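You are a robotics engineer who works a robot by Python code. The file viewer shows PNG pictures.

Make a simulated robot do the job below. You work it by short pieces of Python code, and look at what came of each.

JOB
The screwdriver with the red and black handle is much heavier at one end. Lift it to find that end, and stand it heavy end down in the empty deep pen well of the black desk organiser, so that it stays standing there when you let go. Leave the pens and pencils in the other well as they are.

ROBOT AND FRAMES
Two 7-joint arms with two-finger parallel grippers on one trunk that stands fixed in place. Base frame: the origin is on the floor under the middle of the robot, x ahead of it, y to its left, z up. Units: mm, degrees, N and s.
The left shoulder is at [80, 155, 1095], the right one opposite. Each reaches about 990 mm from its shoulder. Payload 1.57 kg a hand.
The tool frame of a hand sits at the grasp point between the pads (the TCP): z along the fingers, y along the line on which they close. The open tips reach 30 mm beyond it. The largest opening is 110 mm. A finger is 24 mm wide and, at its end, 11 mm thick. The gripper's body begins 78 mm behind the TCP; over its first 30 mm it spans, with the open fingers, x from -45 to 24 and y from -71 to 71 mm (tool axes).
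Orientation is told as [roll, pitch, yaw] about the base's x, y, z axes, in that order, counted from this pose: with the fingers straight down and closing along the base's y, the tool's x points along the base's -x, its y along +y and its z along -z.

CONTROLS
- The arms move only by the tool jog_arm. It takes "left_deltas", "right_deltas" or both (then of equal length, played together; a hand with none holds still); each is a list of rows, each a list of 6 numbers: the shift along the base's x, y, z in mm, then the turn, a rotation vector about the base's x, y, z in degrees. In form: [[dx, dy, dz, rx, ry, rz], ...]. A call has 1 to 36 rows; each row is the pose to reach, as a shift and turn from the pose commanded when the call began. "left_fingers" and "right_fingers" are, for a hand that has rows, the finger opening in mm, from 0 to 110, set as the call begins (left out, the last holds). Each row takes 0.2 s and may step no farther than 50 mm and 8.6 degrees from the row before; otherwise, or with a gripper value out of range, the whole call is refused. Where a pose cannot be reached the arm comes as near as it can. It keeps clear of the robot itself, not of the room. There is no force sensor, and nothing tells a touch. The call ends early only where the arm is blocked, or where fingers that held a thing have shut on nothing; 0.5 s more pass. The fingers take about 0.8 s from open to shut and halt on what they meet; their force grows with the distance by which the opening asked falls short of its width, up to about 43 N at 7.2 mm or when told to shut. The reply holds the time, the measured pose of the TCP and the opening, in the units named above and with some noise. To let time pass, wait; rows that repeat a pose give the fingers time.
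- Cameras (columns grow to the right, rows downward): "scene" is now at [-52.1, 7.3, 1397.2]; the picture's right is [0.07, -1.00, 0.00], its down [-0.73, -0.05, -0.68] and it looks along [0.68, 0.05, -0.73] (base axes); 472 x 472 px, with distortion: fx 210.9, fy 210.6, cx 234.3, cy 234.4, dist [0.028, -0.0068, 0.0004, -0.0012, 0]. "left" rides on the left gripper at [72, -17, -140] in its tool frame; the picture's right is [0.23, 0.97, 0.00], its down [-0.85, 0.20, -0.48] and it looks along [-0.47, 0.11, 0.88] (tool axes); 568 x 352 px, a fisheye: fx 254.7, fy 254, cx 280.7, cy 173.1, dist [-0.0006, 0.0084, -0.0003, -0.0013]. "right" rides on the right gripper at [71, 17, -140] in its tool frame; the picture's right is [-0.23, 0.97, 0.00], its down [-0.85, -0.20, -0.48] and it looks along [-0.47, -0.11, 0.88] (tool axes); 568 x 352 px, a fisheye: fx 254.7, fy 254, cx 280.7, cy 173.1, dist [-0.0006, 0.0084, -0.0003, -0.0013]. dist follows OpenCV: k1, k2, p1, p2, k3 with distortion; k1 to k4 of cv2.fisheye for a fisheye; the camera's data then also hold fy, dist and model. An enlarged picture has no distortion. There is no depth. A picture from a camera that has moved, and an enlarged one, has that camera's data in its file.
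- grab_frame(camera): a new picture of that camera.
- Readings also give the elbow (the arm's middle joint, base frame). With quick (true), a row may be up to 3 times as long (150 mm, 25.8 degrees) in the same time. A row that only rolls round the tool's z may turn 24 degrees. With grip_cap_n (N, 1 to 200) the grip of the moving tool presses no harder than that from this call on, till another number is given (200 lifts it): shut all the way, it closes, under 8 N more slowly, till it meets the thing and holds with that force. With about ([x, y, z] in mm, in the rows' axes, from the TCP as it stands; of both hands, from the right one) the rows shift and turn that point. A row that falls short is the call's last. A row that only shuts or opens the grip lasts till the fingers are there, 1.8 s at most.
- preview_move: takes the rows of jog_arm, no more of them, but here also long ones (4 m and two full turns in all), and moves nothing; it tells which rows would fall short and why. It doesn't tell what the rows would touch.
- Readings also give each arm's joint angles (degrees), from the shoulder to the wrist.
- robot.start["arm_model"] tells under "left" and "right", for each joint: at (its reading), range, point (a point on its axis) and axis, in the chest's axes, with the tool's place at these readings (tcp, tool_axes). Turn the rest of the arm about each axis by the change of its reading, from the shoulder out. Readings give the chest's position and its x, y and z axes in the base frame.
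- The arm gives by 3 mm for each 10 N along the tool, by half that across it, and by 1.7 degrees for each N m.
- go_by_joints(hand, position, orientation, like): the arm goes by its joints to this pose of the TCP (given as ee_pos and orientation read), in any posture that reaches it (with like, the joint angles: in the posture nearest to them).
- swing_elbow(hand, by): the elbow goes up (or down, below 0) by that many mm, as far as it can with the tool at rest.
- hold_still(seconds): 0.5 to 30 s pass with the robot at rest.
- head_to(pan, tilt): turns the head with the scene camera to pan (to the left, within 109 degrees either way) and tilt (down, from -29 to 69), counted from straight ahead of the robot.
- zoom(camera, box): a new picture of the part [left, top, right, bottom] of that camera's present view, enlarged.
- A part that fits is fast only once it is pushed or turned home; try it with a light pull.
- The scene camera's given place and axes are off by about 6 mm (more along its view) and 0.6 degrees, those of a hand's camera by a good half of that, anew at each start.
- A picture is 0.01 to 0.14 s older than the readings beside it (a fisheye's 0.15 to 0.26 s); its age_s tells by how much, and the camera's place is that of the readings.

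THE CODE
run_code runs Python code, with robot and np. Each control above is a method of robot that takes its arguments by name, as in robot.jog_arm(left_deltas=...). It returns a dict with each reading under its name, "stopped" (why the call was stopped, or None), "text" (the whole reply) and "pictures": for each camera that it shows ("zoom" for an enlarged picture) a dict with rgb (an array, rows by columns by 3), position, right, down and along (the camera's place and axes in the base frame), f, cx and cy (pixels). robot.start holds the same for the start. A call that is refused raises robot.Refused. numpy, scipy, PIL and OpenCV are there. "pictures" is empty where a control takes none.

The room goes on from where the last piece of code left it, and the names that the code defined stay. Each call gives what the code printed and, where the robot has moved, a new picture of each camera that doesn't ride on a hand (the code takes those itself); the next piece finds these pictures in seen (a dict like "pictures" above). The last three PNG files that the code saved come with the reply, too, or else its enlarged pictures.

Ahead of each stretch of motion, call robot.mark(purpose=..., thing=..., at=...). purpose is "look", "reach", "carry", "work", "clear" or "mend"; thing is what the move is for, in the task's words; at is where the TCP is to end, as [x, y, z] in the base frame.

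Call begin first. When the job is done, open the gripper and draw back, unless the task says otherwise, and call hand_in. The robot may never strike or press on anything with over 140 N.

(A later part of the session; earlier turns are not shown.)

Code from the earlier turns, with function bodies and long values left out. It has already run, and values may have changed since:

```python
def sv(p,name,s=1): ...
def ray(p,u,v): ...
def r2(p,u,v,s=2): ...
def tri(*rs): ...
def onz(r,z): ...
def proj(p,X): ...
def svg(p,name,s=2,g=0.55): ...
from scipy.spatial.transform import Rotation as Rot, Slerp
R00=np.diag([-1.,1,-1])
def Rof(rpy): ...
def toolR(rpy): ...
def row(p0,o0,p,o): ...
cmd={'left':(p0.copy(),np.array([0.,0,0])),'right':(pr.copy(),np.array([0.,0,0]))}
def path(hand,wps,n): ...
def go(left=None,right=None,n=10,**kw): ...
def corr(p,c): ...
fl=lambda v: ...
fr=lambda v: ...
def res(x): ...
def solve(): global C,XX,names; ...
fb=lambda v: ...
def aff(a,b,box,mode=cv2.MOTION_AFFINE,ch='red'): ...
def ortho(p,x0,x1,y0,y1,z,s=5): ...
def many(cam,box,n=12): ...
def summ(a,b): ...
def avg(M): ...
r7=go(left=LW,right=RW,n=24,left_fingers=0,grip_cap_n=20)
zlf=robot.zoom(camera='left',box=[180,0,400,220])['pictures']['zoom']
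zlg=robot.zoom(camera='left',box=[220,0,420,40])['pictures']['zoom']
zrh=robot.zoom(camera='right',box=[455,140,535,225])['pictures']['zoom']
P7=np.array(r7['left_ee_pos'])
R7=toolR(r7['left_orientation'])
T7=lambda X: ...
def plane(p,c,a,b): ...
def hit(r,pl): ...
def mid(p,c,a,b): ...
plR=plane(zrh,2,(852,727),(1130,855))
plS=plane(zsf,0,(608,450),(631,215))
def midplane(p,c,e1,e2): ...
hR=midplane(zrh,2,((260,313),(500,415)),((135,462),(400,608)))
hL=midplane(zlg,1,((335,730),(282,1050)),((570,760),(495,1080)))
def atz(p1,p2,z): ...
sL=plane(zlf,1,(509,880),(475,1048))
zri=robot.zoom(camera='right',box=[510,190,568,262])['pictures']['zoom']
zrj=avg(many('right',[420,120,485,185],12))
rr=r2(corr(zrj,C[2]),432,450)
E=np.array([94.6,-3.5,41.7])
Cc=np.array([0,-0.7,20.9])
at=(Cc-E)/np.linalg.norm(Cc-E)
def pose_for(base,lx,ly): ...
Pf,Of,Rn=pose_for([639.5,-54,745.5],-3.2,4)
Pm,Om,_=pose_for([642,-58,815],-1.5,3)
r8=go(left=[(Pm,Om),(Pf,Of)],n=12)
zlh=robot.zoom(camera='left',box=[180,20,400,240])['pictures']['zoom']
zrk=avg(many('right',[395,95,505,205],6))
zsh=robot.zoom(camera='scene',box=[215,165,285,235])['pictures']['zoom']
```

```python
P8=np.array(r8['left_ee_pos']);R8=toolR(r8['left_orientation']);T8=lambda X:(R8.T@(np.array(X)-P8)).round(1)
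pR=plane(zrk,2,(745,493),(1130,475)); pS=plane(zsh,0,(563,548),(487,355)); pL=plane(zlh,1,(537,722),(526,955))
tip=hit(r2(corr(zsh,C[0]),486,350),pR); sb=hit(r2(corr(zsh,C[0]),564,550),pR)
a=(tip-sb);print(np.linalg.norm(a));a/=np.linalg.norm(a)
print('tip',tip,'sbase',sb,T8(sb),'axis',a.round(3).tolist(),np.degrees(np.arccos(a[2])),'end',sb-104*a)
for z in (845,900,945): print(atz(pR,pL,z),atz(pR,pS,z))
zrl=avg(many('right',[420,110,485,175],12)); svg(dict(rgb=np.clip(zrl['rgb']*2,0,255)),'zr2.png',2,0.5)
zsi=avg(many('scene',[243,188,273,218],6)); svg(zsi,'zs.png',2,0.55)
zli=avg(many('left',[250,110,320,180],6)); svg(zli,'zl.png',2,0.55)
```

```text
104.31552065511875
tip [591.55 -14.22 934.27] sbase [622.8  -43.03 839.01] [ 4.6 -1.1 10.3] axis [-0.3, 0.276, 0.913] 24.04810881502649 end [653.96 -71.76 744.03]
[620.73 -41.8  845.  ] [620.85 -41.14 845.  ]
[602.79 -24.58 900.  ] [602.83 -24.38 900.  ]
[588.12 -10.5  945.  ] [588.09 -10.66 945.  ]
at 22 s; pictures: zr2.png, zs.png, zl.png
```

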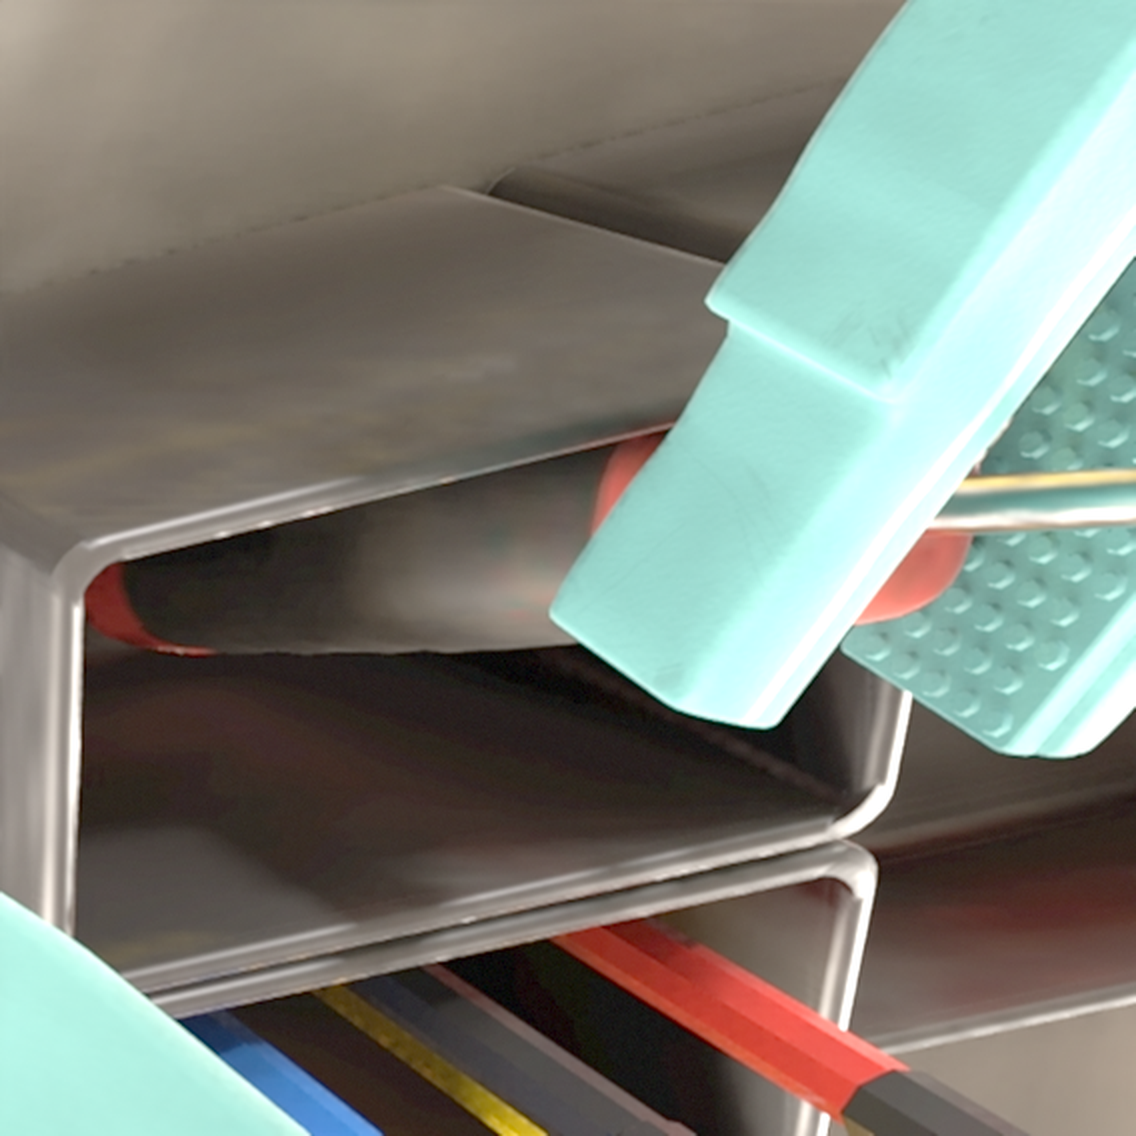

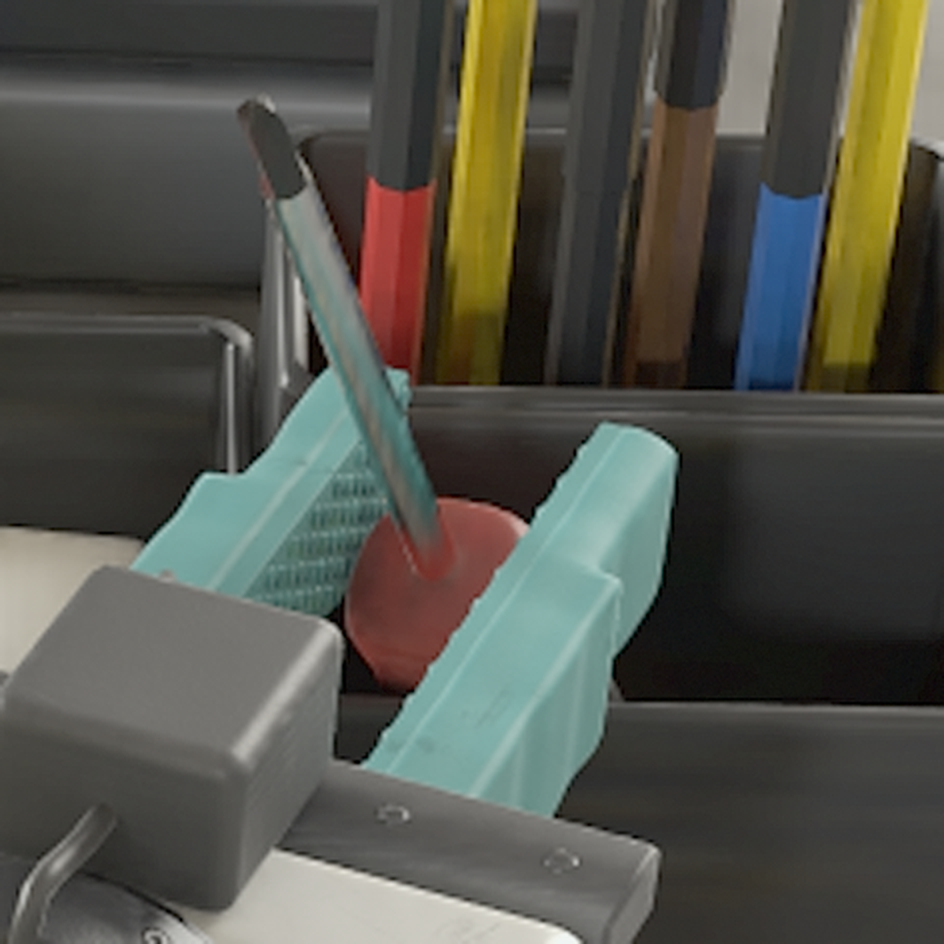

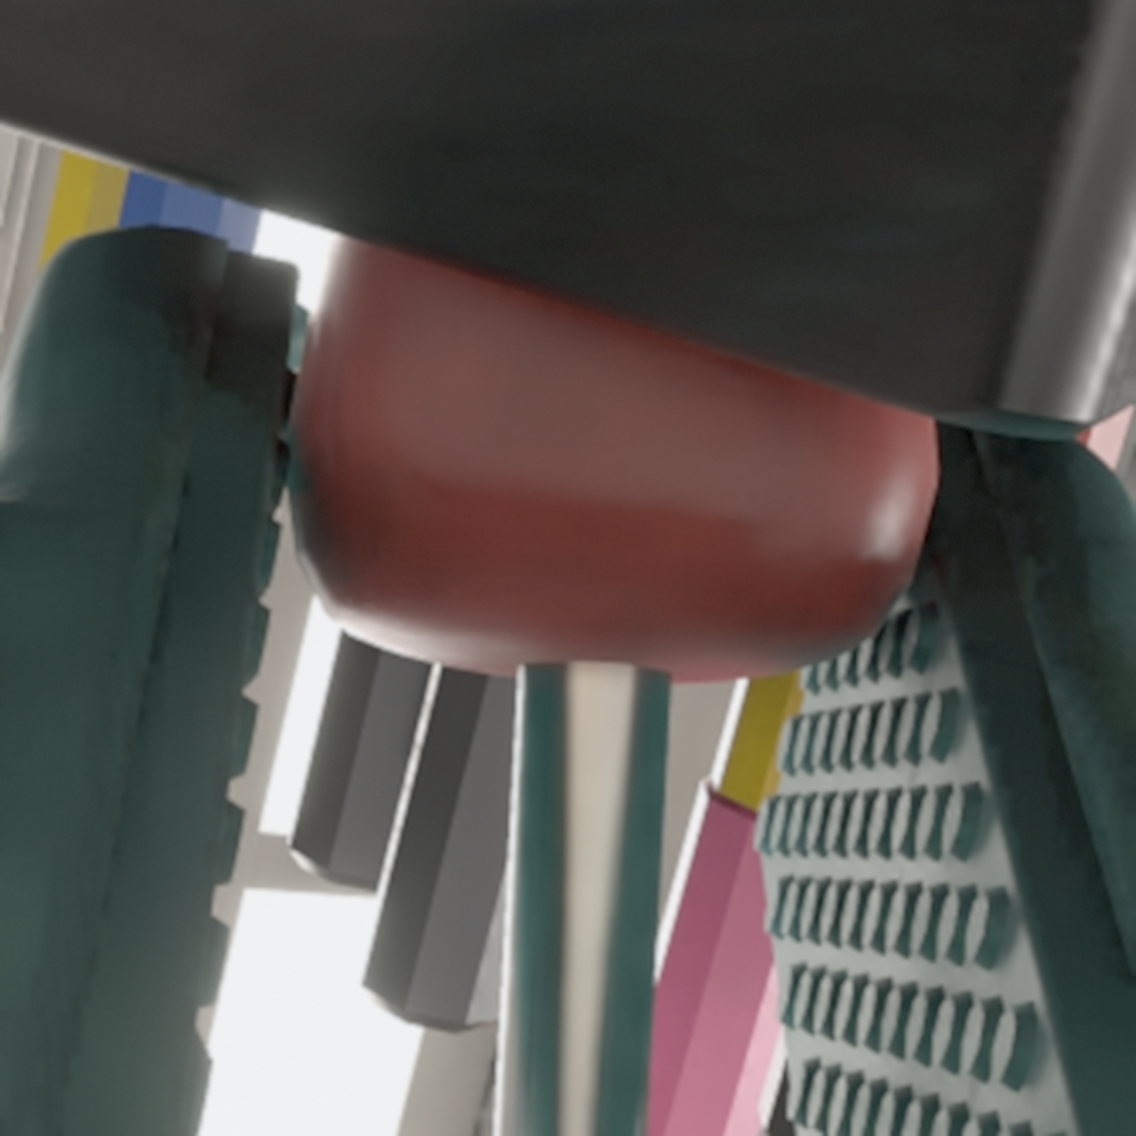

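```python
def align(a,b):
    v=np.cross(a,b);return Rot.from_rotvec(v/np.linalg.norm(v)*np.arctan2(np.linalg.norm(v),a@b)).as_matrix()
s_old=np.array([-0.967,0.015,-0.255]); s_new=R8.T@a; Q=align(s_old/np.linalg.norm(s_old),s_new)
h_new=Q@at; sbt=R8.T@(sb-P8)
def pose2(sbw,lx,ly,Rref,h,sbt):
    aa=np.array([np.tan(np.radians(lx)),np.tan(np.radians(ly)),1]);aa/=np.linalg.norm(aa)
    Rn=align(Rref@h,aa)@Rref
    return np.array(sbw)-Rn@sbt, Rot.from_matrix(Rn@R00).as_euler('xyz',degrees=True),Rn
print(R8@h_new)
Pa,Oa,_=pose2([626,-43.5,844],-13,13,R8,h_new,sbt)
Pg,Og,Rg=pose2([630.5,-44.5,846],-5,5.5,R8,h_new,sbt)
print(Pa,Pg,Og,[(Pg+Rg@np.array([12,y,30])).round(1).tolist() for y in (-33,33)])
off=cmd['left'][0]-P8
robot.mark(purpose='mend',thing='screwdriver, set upright again in the pen well after it slid in the grip',at=Pg.round(1).tolist())
r9=go(left=[(Pa+off,Oa),(Pg+off,Og)],n=7)
zlh2=robot.zoom(camera='left',box=[180,20,400,240])['pictures']['zoom']; svg(zlh2,'zl.png',2,0.6)
zrk2=avg(many('right',[395,95,505,205],6)); svg(zrk2,'zr.png',2,0.5)
zsh2=robot.zoom(camera='scene',box=[215,165,285,235])['pictures']['zoom']; svg(zsh2,'zs.png',2,0.6)
```

```text
[-0.26  0.28  0.93]
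[617.74 -39.48 850.6 ] [623.26 -41.39 854.11] [ 14.49 -68.09 -34.11] [[634.5, -78.5, 829.1], [657.6, -17.0, 835.2]]
max step 3.6 3.1
None
clock: 23.2
left_ee_pos: [623.7, -43.0, 853.5]
left_orientation: [14.5, -68.5, -34.3]
left_grip_width: 25.6
left_joint angles: [24.6, 73.3, 43.6, 130.7, -1.3, -75.0, -61.7]
left_elbow: [441.1, 303.5, 1156.9]
right_ee_pos: [550.4, -299.4, 967.6]
right_orientation: [0.0, 0.2, 0.1]
right_grip_width: 110.2
right_joint angles: [12.9, 24.4, -2.5, 107.2, -10.9, 46.5, -7.7]
right_elbow: [270.9, -255.9, 1423.4]
left joints allow a turn about the tool's z of: [220.0, -290.0]
chest position: [84.0, -1.0, 1094.2]
chest axes: [[1.0, 0.0, -0.0034], [0.0, 1.0, 0.0004], [0.0034, -0.0004, 1.0]]
head pan, tilt: [3.9, 46.8]
at 23 s; pictures: scene, zl.png, zr.png, zs.png
```

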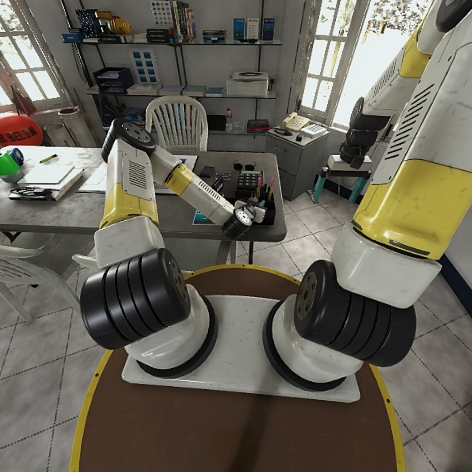

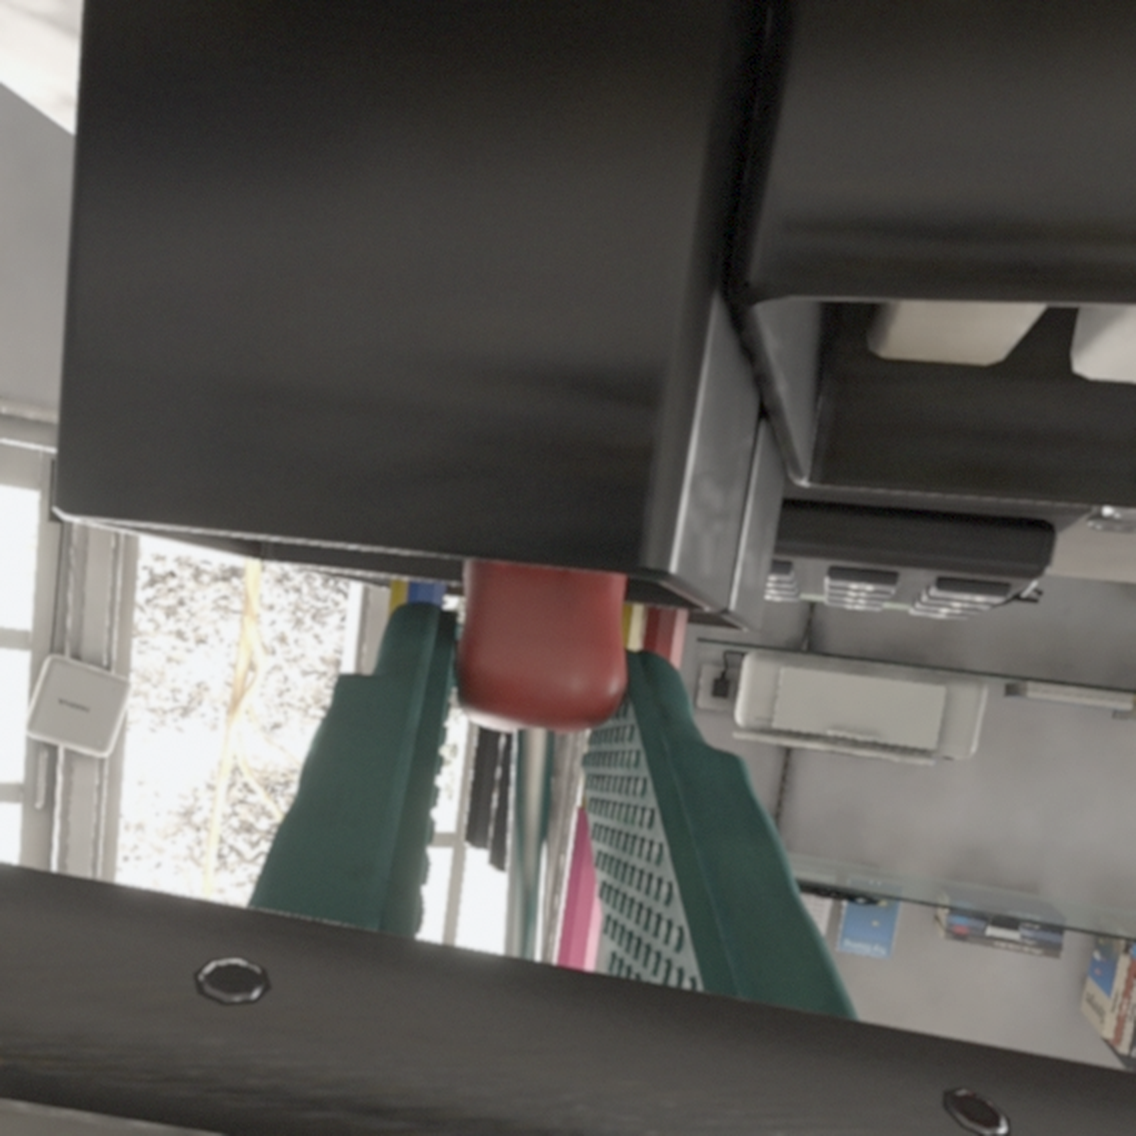

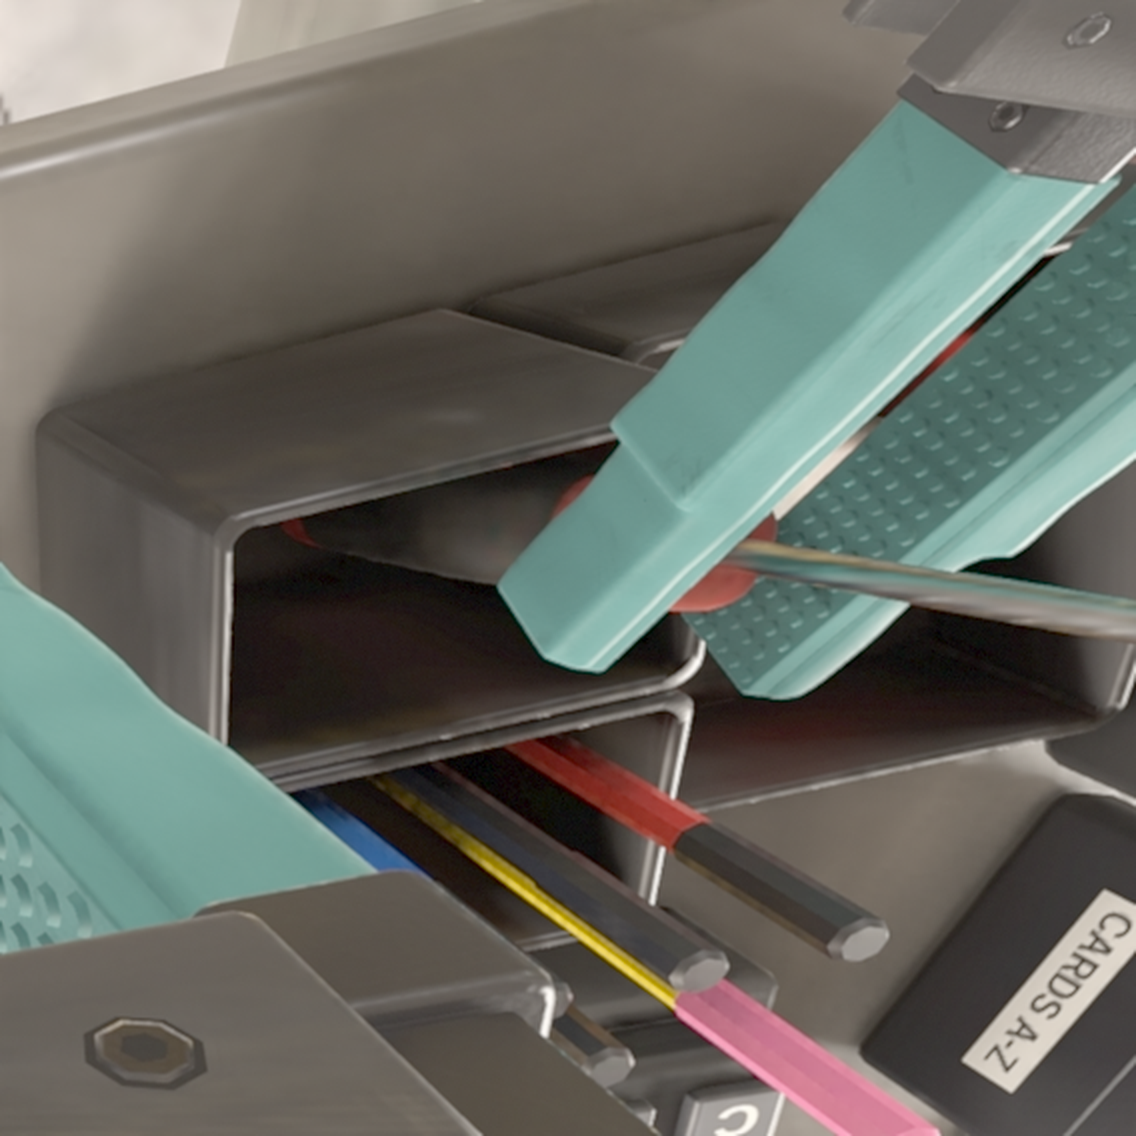

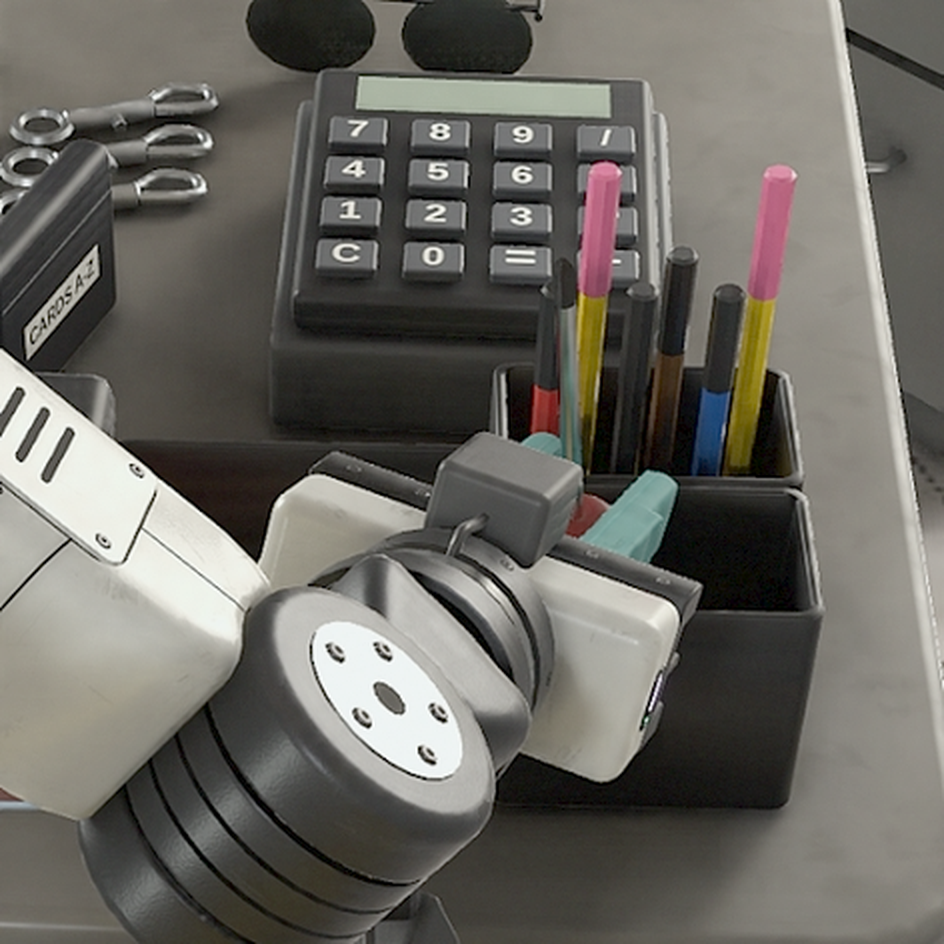

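```python
P9=np.array(r9['left_ee_pos']);R9=toolR(r9['left_orientation'])
pR=plane(zrk2,2,(745,557),(1130,618)); pL=plane(zlh2,1,(536,732),(526,955))
tip=hit(r2(corr(zsh2,C[0]),564,258),pR)
a=atz(pR,pL,945)-atz(pR,pL,845);a/=np.linalg.norm(a); sb=tip-104.5*a
print('tip',tip,atz(pR,pL,tip[2]),'sbase',sb,R9.T@(sb-P9),'axis',a,R9.T@a,np.degrees(np.arccos(a[2])),'end',sb-104*a)
```

```text
tip [611.8  -34.65 951.37] [613.07 -31.53 951.37] sbase [629.8  -47.48 849.24] [ 1.19 -2.41  8.26] axis [-0.17  0.12  0.98] [-0.83  0.14 -0.54] 12.213365414781467 end [647.72 -60.25 747.59]
at 23 s; pictures: none, as the robot has not moved
```

```python
pc,oc=cmd['left']; Pend=pc-120*R9[:,2]+[0,25,45]
robot.mark(purpose='clear',thing='screwdriver standing in the pen well',at=Pend.round(1).tolist())
r10=robot.jog_arm(left_deltas=[[0]*6],left_fingers=54); print(r10['stopped'],r10['left_grip_width'],r10['clock'])
if r10['left_grip_width']>48:
    r11=go(left=[(pc-45*R9[:,2]+[0,0,5],oc),(Pend,oc)],n=9)
zlh3=robot.zoom(camera='left',box=[180,0,400,220])['pictures']['zoom']; svg(zlh3,'zl.png',2,0.6)
zrk3=avg(many('right',[395,95,525,205],6)); svg(zrk3,'zr.png',2,0.5)
zsh3=robot.zoom(camera='scene',box=[215,165,285,235])['pictures']['zoom']; svg(zsh3,'zs.png',2,0.6)
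```

```text
None 54.2 24.1
max step 24.9 0.0
None
clock: 25.8
left_ee_pos: [550.0, -9.3, 903.2]
left_orientation: [14.3, -68.3, -34.1]
left_grip_width: 54.2
left_joint angles: [29.6, 66.7, 46.4, 147.1, 0.5, -83.3, -61.4]
left_elbow: [415.4, 333.0, 1198.5]
left hand out of reach, approached as far as the arm can: row 6 (row 6: joint 4 at its end (1 is at the shoulder); short by 16.0 mm and 0.0 degrees)
right_ee_pos: [549.6, -298.7, 968.8]
right_orientation: [0.0, 0.2, 0.1]
right_grip_width: 110.2
right_joint angles: [12.9, 24.4, -2.5, 107.1, -10.9, 46.5, -7.7]
right_elbow: [270.9, -255.9, 1423.4]
left joints allow a turn about the tool's z of: [200.0, -290.0]
chest position: [83.8, -0.8, 1094.2]
chest axes: [[1.0, 0.0, -0.0033], [0.0, 1.0, 0.0002], [0.0033, -0.0002, 1.0]]
head pan, tilt: [3.9, 46.8]
at 26 s; pictures: scene, zl.png, zr.png, zs.png
```

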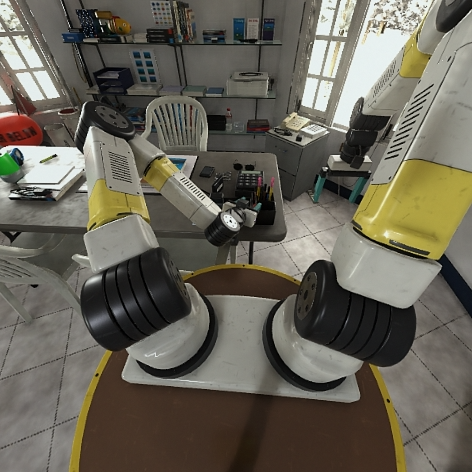

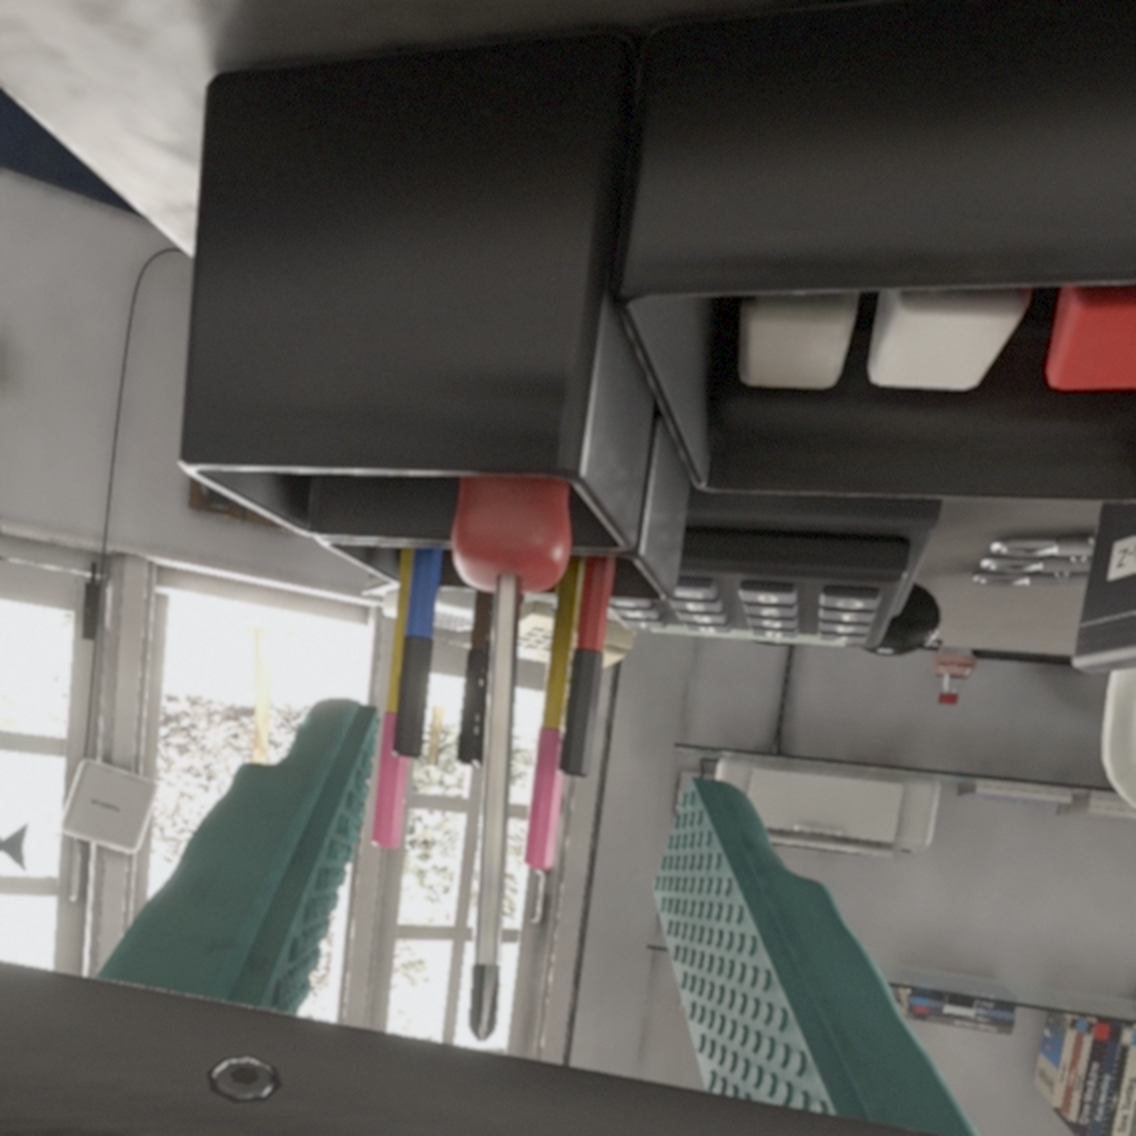

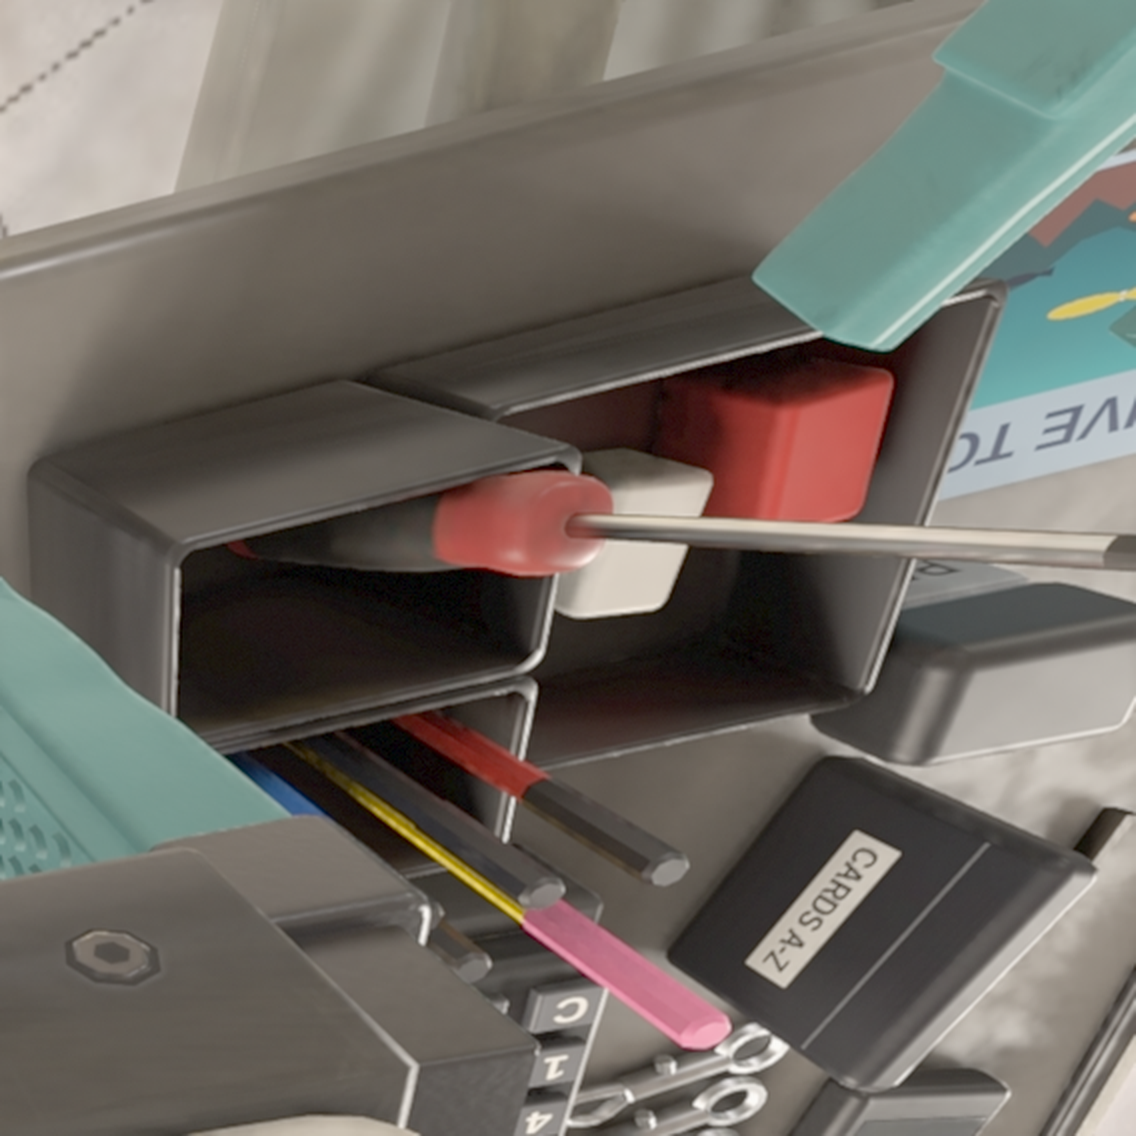

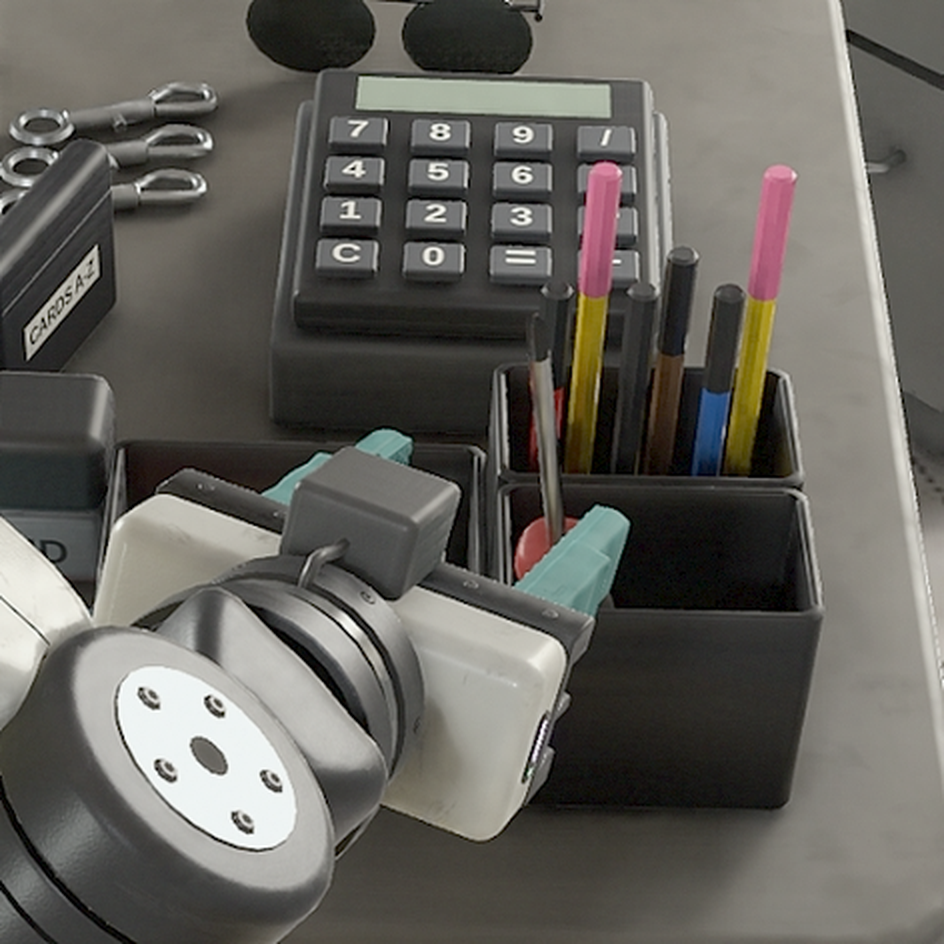

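```python
cmd['left']=(np.array(r11['left_ee_pos']),np.array(r11['left_orientation']))
W=[([560,120,975],[0,-45,-10])]
pv=robot.preview_move(left_deltas=path('left',W,9)); print(pv['text'])
pR=plane(zrk3,2,(580,526),(1105,551)); pL=plane(zlh3,1,(508,580),(484,1000))
a=atz(pR,pL,945)-atz(pR,pL,845);a/=np.linalg.norm(a);tip=hit(r2(corr(zlh3,C[1]),482,1039),pR);print(a,np.degrees(np.arccos(a[2])),tip)
p,o=cmd['left'];dm=[]
for rw in path('left',W,9):
    Rr=Rot.from_rotvec(rw[3:],degrees=True).as_matrix()@toolR(o)
    dm.append(min(np.linalg.norm(p+rw[:3]+Rr@[x,y,30]-(tip-s*a)) for x in(-12,12) for y in(-38,-27,27,38) for s in range(0,105,5)))
print(np.array(dm))
if pv['text'].startswith('every row') and min(dm)>20:
    robot.mark(purpose='clear',thing='screwdriver standing in the pen well',at=W[0][0])
    r12=go(left=W,n=9)
    zrk4=avg(many('right',[395,95,525,205],4)); svg(zrk4,'zr.png',2,0.5)
    zsh4=robot.zoom(camera='scene',box=[215,165,285,235])['pictures']['zoom']; svg(zsh4,'zs.png',2,0.6)
```

```text
max step 24.6 4.5
left hand would fall short: row 2, 3, 4, 5, 6, 7, 8 (row 2: joint 4 at its end (1 is at the shoulder); short by 15.0 mm and 2.0 degrees; another posture of the arm reaches the last pose)
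[-0.24  0.13  0.96] 15.87843162819271 [598.44 -28.14 942.25]
max step 24.6 4.5
[ 37.    33.12  33.78  39.67  54.54  73.53  91.18 103.82 108.6 ]
at 26 s; pictures: scene
```

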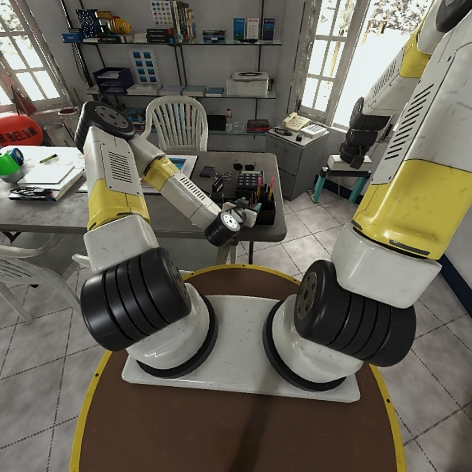

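```python
ok=None
for W in ([([577,161,925],[0,-55,15])],[([585,165,925],[0,-52,18])],[([590,170,915],[0,-48,22])]):
    rows=path('left',W,10); pv=robot.preview_move(left_deltas=rows); dm=[]
    for rw in rows:
        Rr=Rot.from_rotvec(rw[3:],degrees=True).as_matrix()@toolR(o)
        dm.append(min(np.linalg.norm(p+rw[:3]+Rr@[x,y,30]-(tip-s*a)) for x in(-12,12) for y in(-38,-27,27,38) for s in range(0,105,5)))
    print(pv['text'],np.array(dm))
    if pv['text'].startswith('every row') and min(dm)>22: ok=W;break
if ok:
    robot.mark(purpose='clear',thing='screwdriver standing in the pen well',at=ok[0][0])
    r12=go(left=ok,n=10)
    zrk4=avg(many('right',[395,95,525,205],4)); svg(zrk4,'zr.png',2,0.5)
    zsh4=robot.zoom(camera='scene',box=[215,165,285,235])['pictures']['zoom']; svg(zsh4,'zs.png',2,0.6)
```

```text
max step 25.7 5.8
left hand would fall short: row 2, 3, 4, 5, 6 (row 2: joint 4 at its end (1 is at the shoulder); short by 7.0 mm and 1.0 degrees; another posture of the arm reaches the last pose) [ 36.35  32.01  32.28  45.4   69.06  95.83 121.53 142.92 156.54 161.61]
max step 26.5 6.4
left hand would fall short: row 2, 3, 4 (row 2: joint 4 at its end (1 is at the shoulder); short by 7.0 mm and 2.0 degrees; another posture of the arm reaches the last pose) [ 36.06  31.2   31.11  45.9   71.36  99.68 126.7  147.35 161.59 166.87]
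max step 27.2 7.2
every row is in reach [ 35.89  30.9   31.29  48.09  75.48 105.56 132.54 154.23 169.16 174.69]
max step 27.2 7.2
None
clock: 28.1
left_ee_pos: [590.9, 169.7, 915.1]
left_orientation: [0.3, -47.5, 22.1]
left_grip_width: 54.2
left_joint angles: [43.2, 55.6, 62.6, 137.1, 49.9, -78.1, -55.7]
left_elbow: [348.6, 388.1, 1268.3]
right_ee_pos: [549.4, -298.5, 968.9]
right_orientation: [-0.1, 0.2, 0.1]
right_grip_width: 110.2
right_joint angles: [12.9, 24.4, -2.5, 107.2, -10.9, 46.5, -7.7]
right_elbow: [270.9, -255.9, 1423.4]
left joints allow a turn about the tool's z of: [250.0, -270.0]
chest position: [83.8, -0.6, 1094.2]
chest axes: [[1.0, 0.0, -0.0033], [0.0, 1.0, 0.0], [0.0033, 0.0, 1.0]]
head pan, tilt: [3.9, 46.8]
at 28 s; pictures: scene, zr.png, zs.png
```

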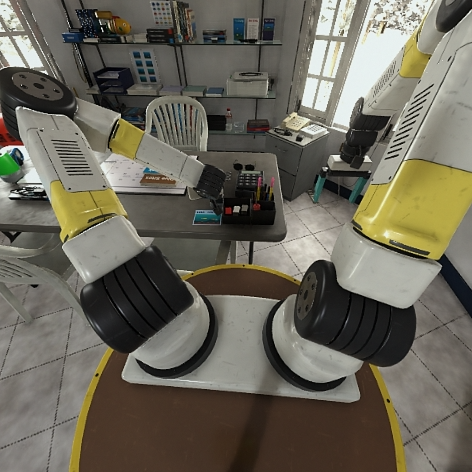

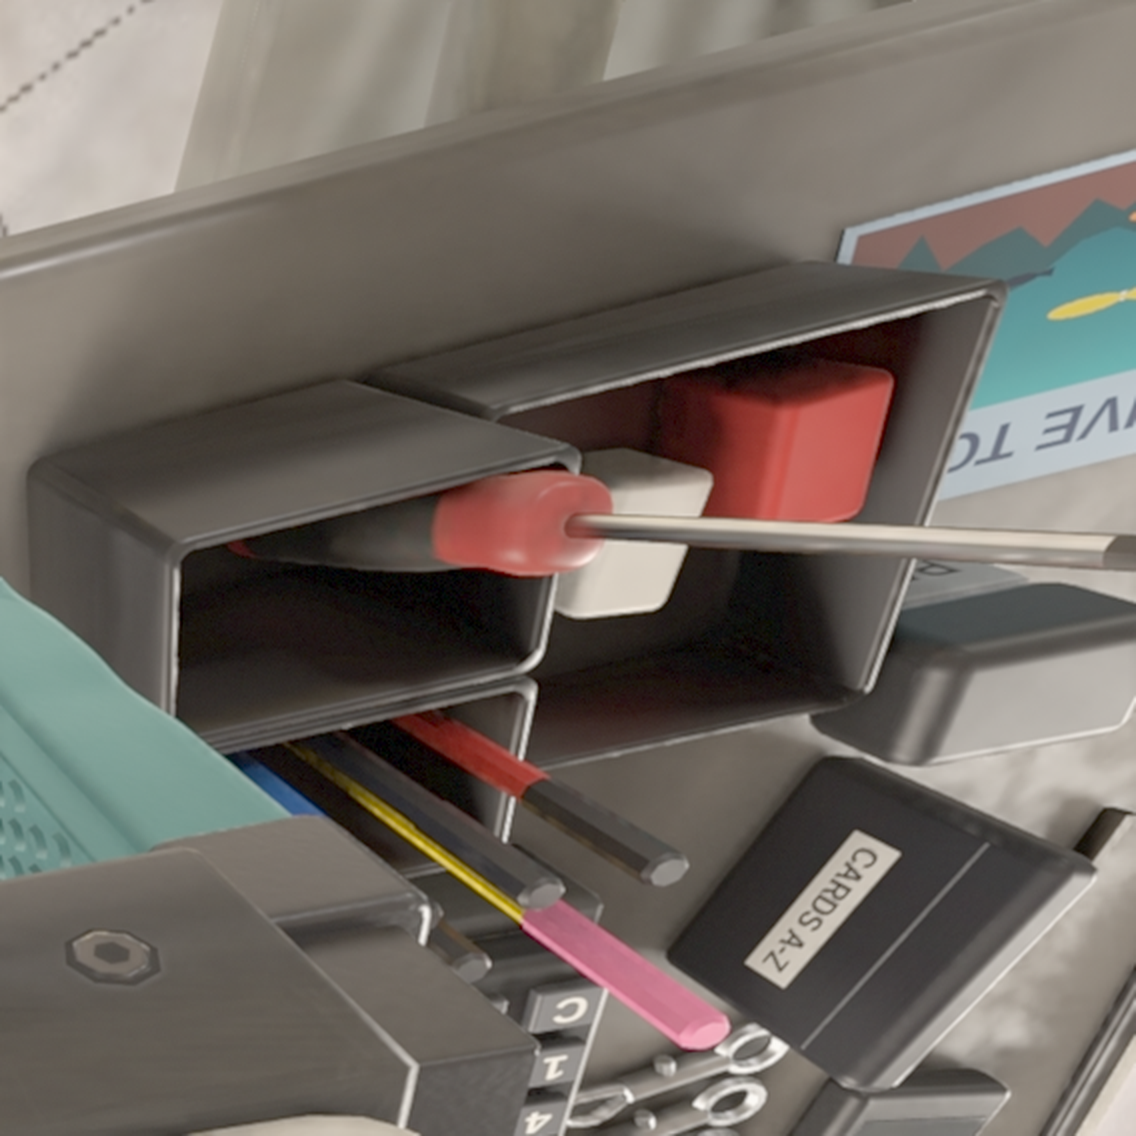

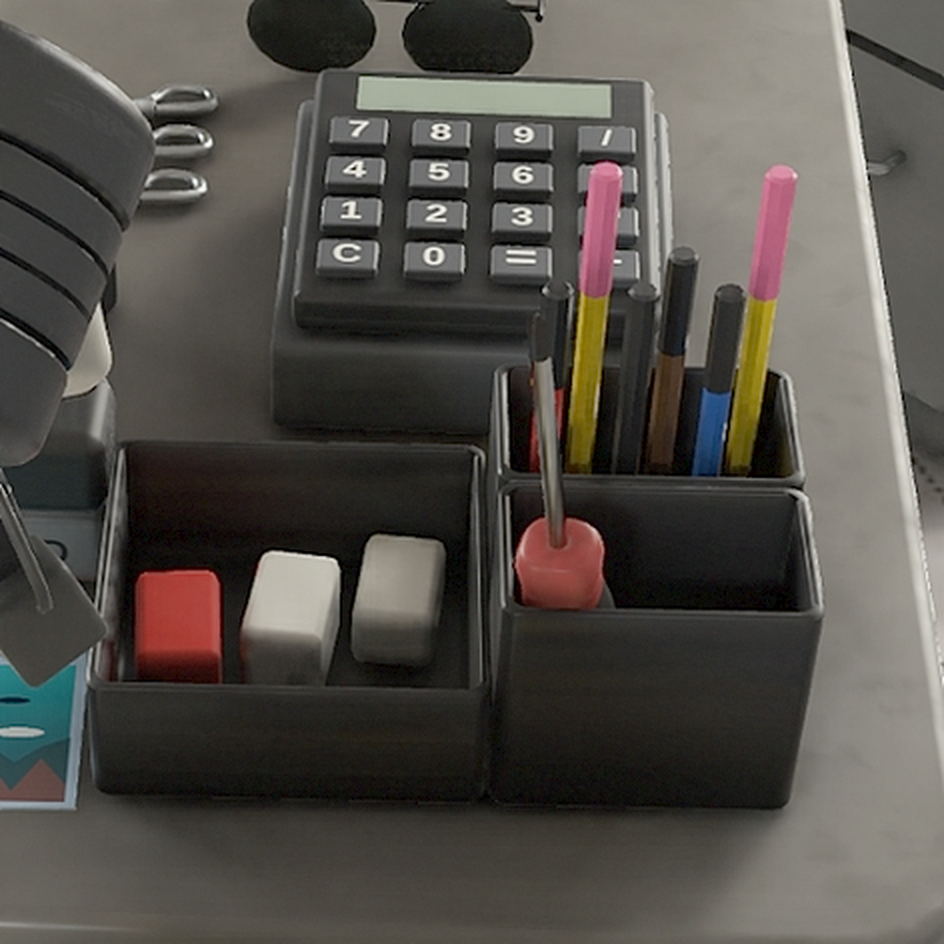

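Request:
hand_in()

```text
Handed in.
```

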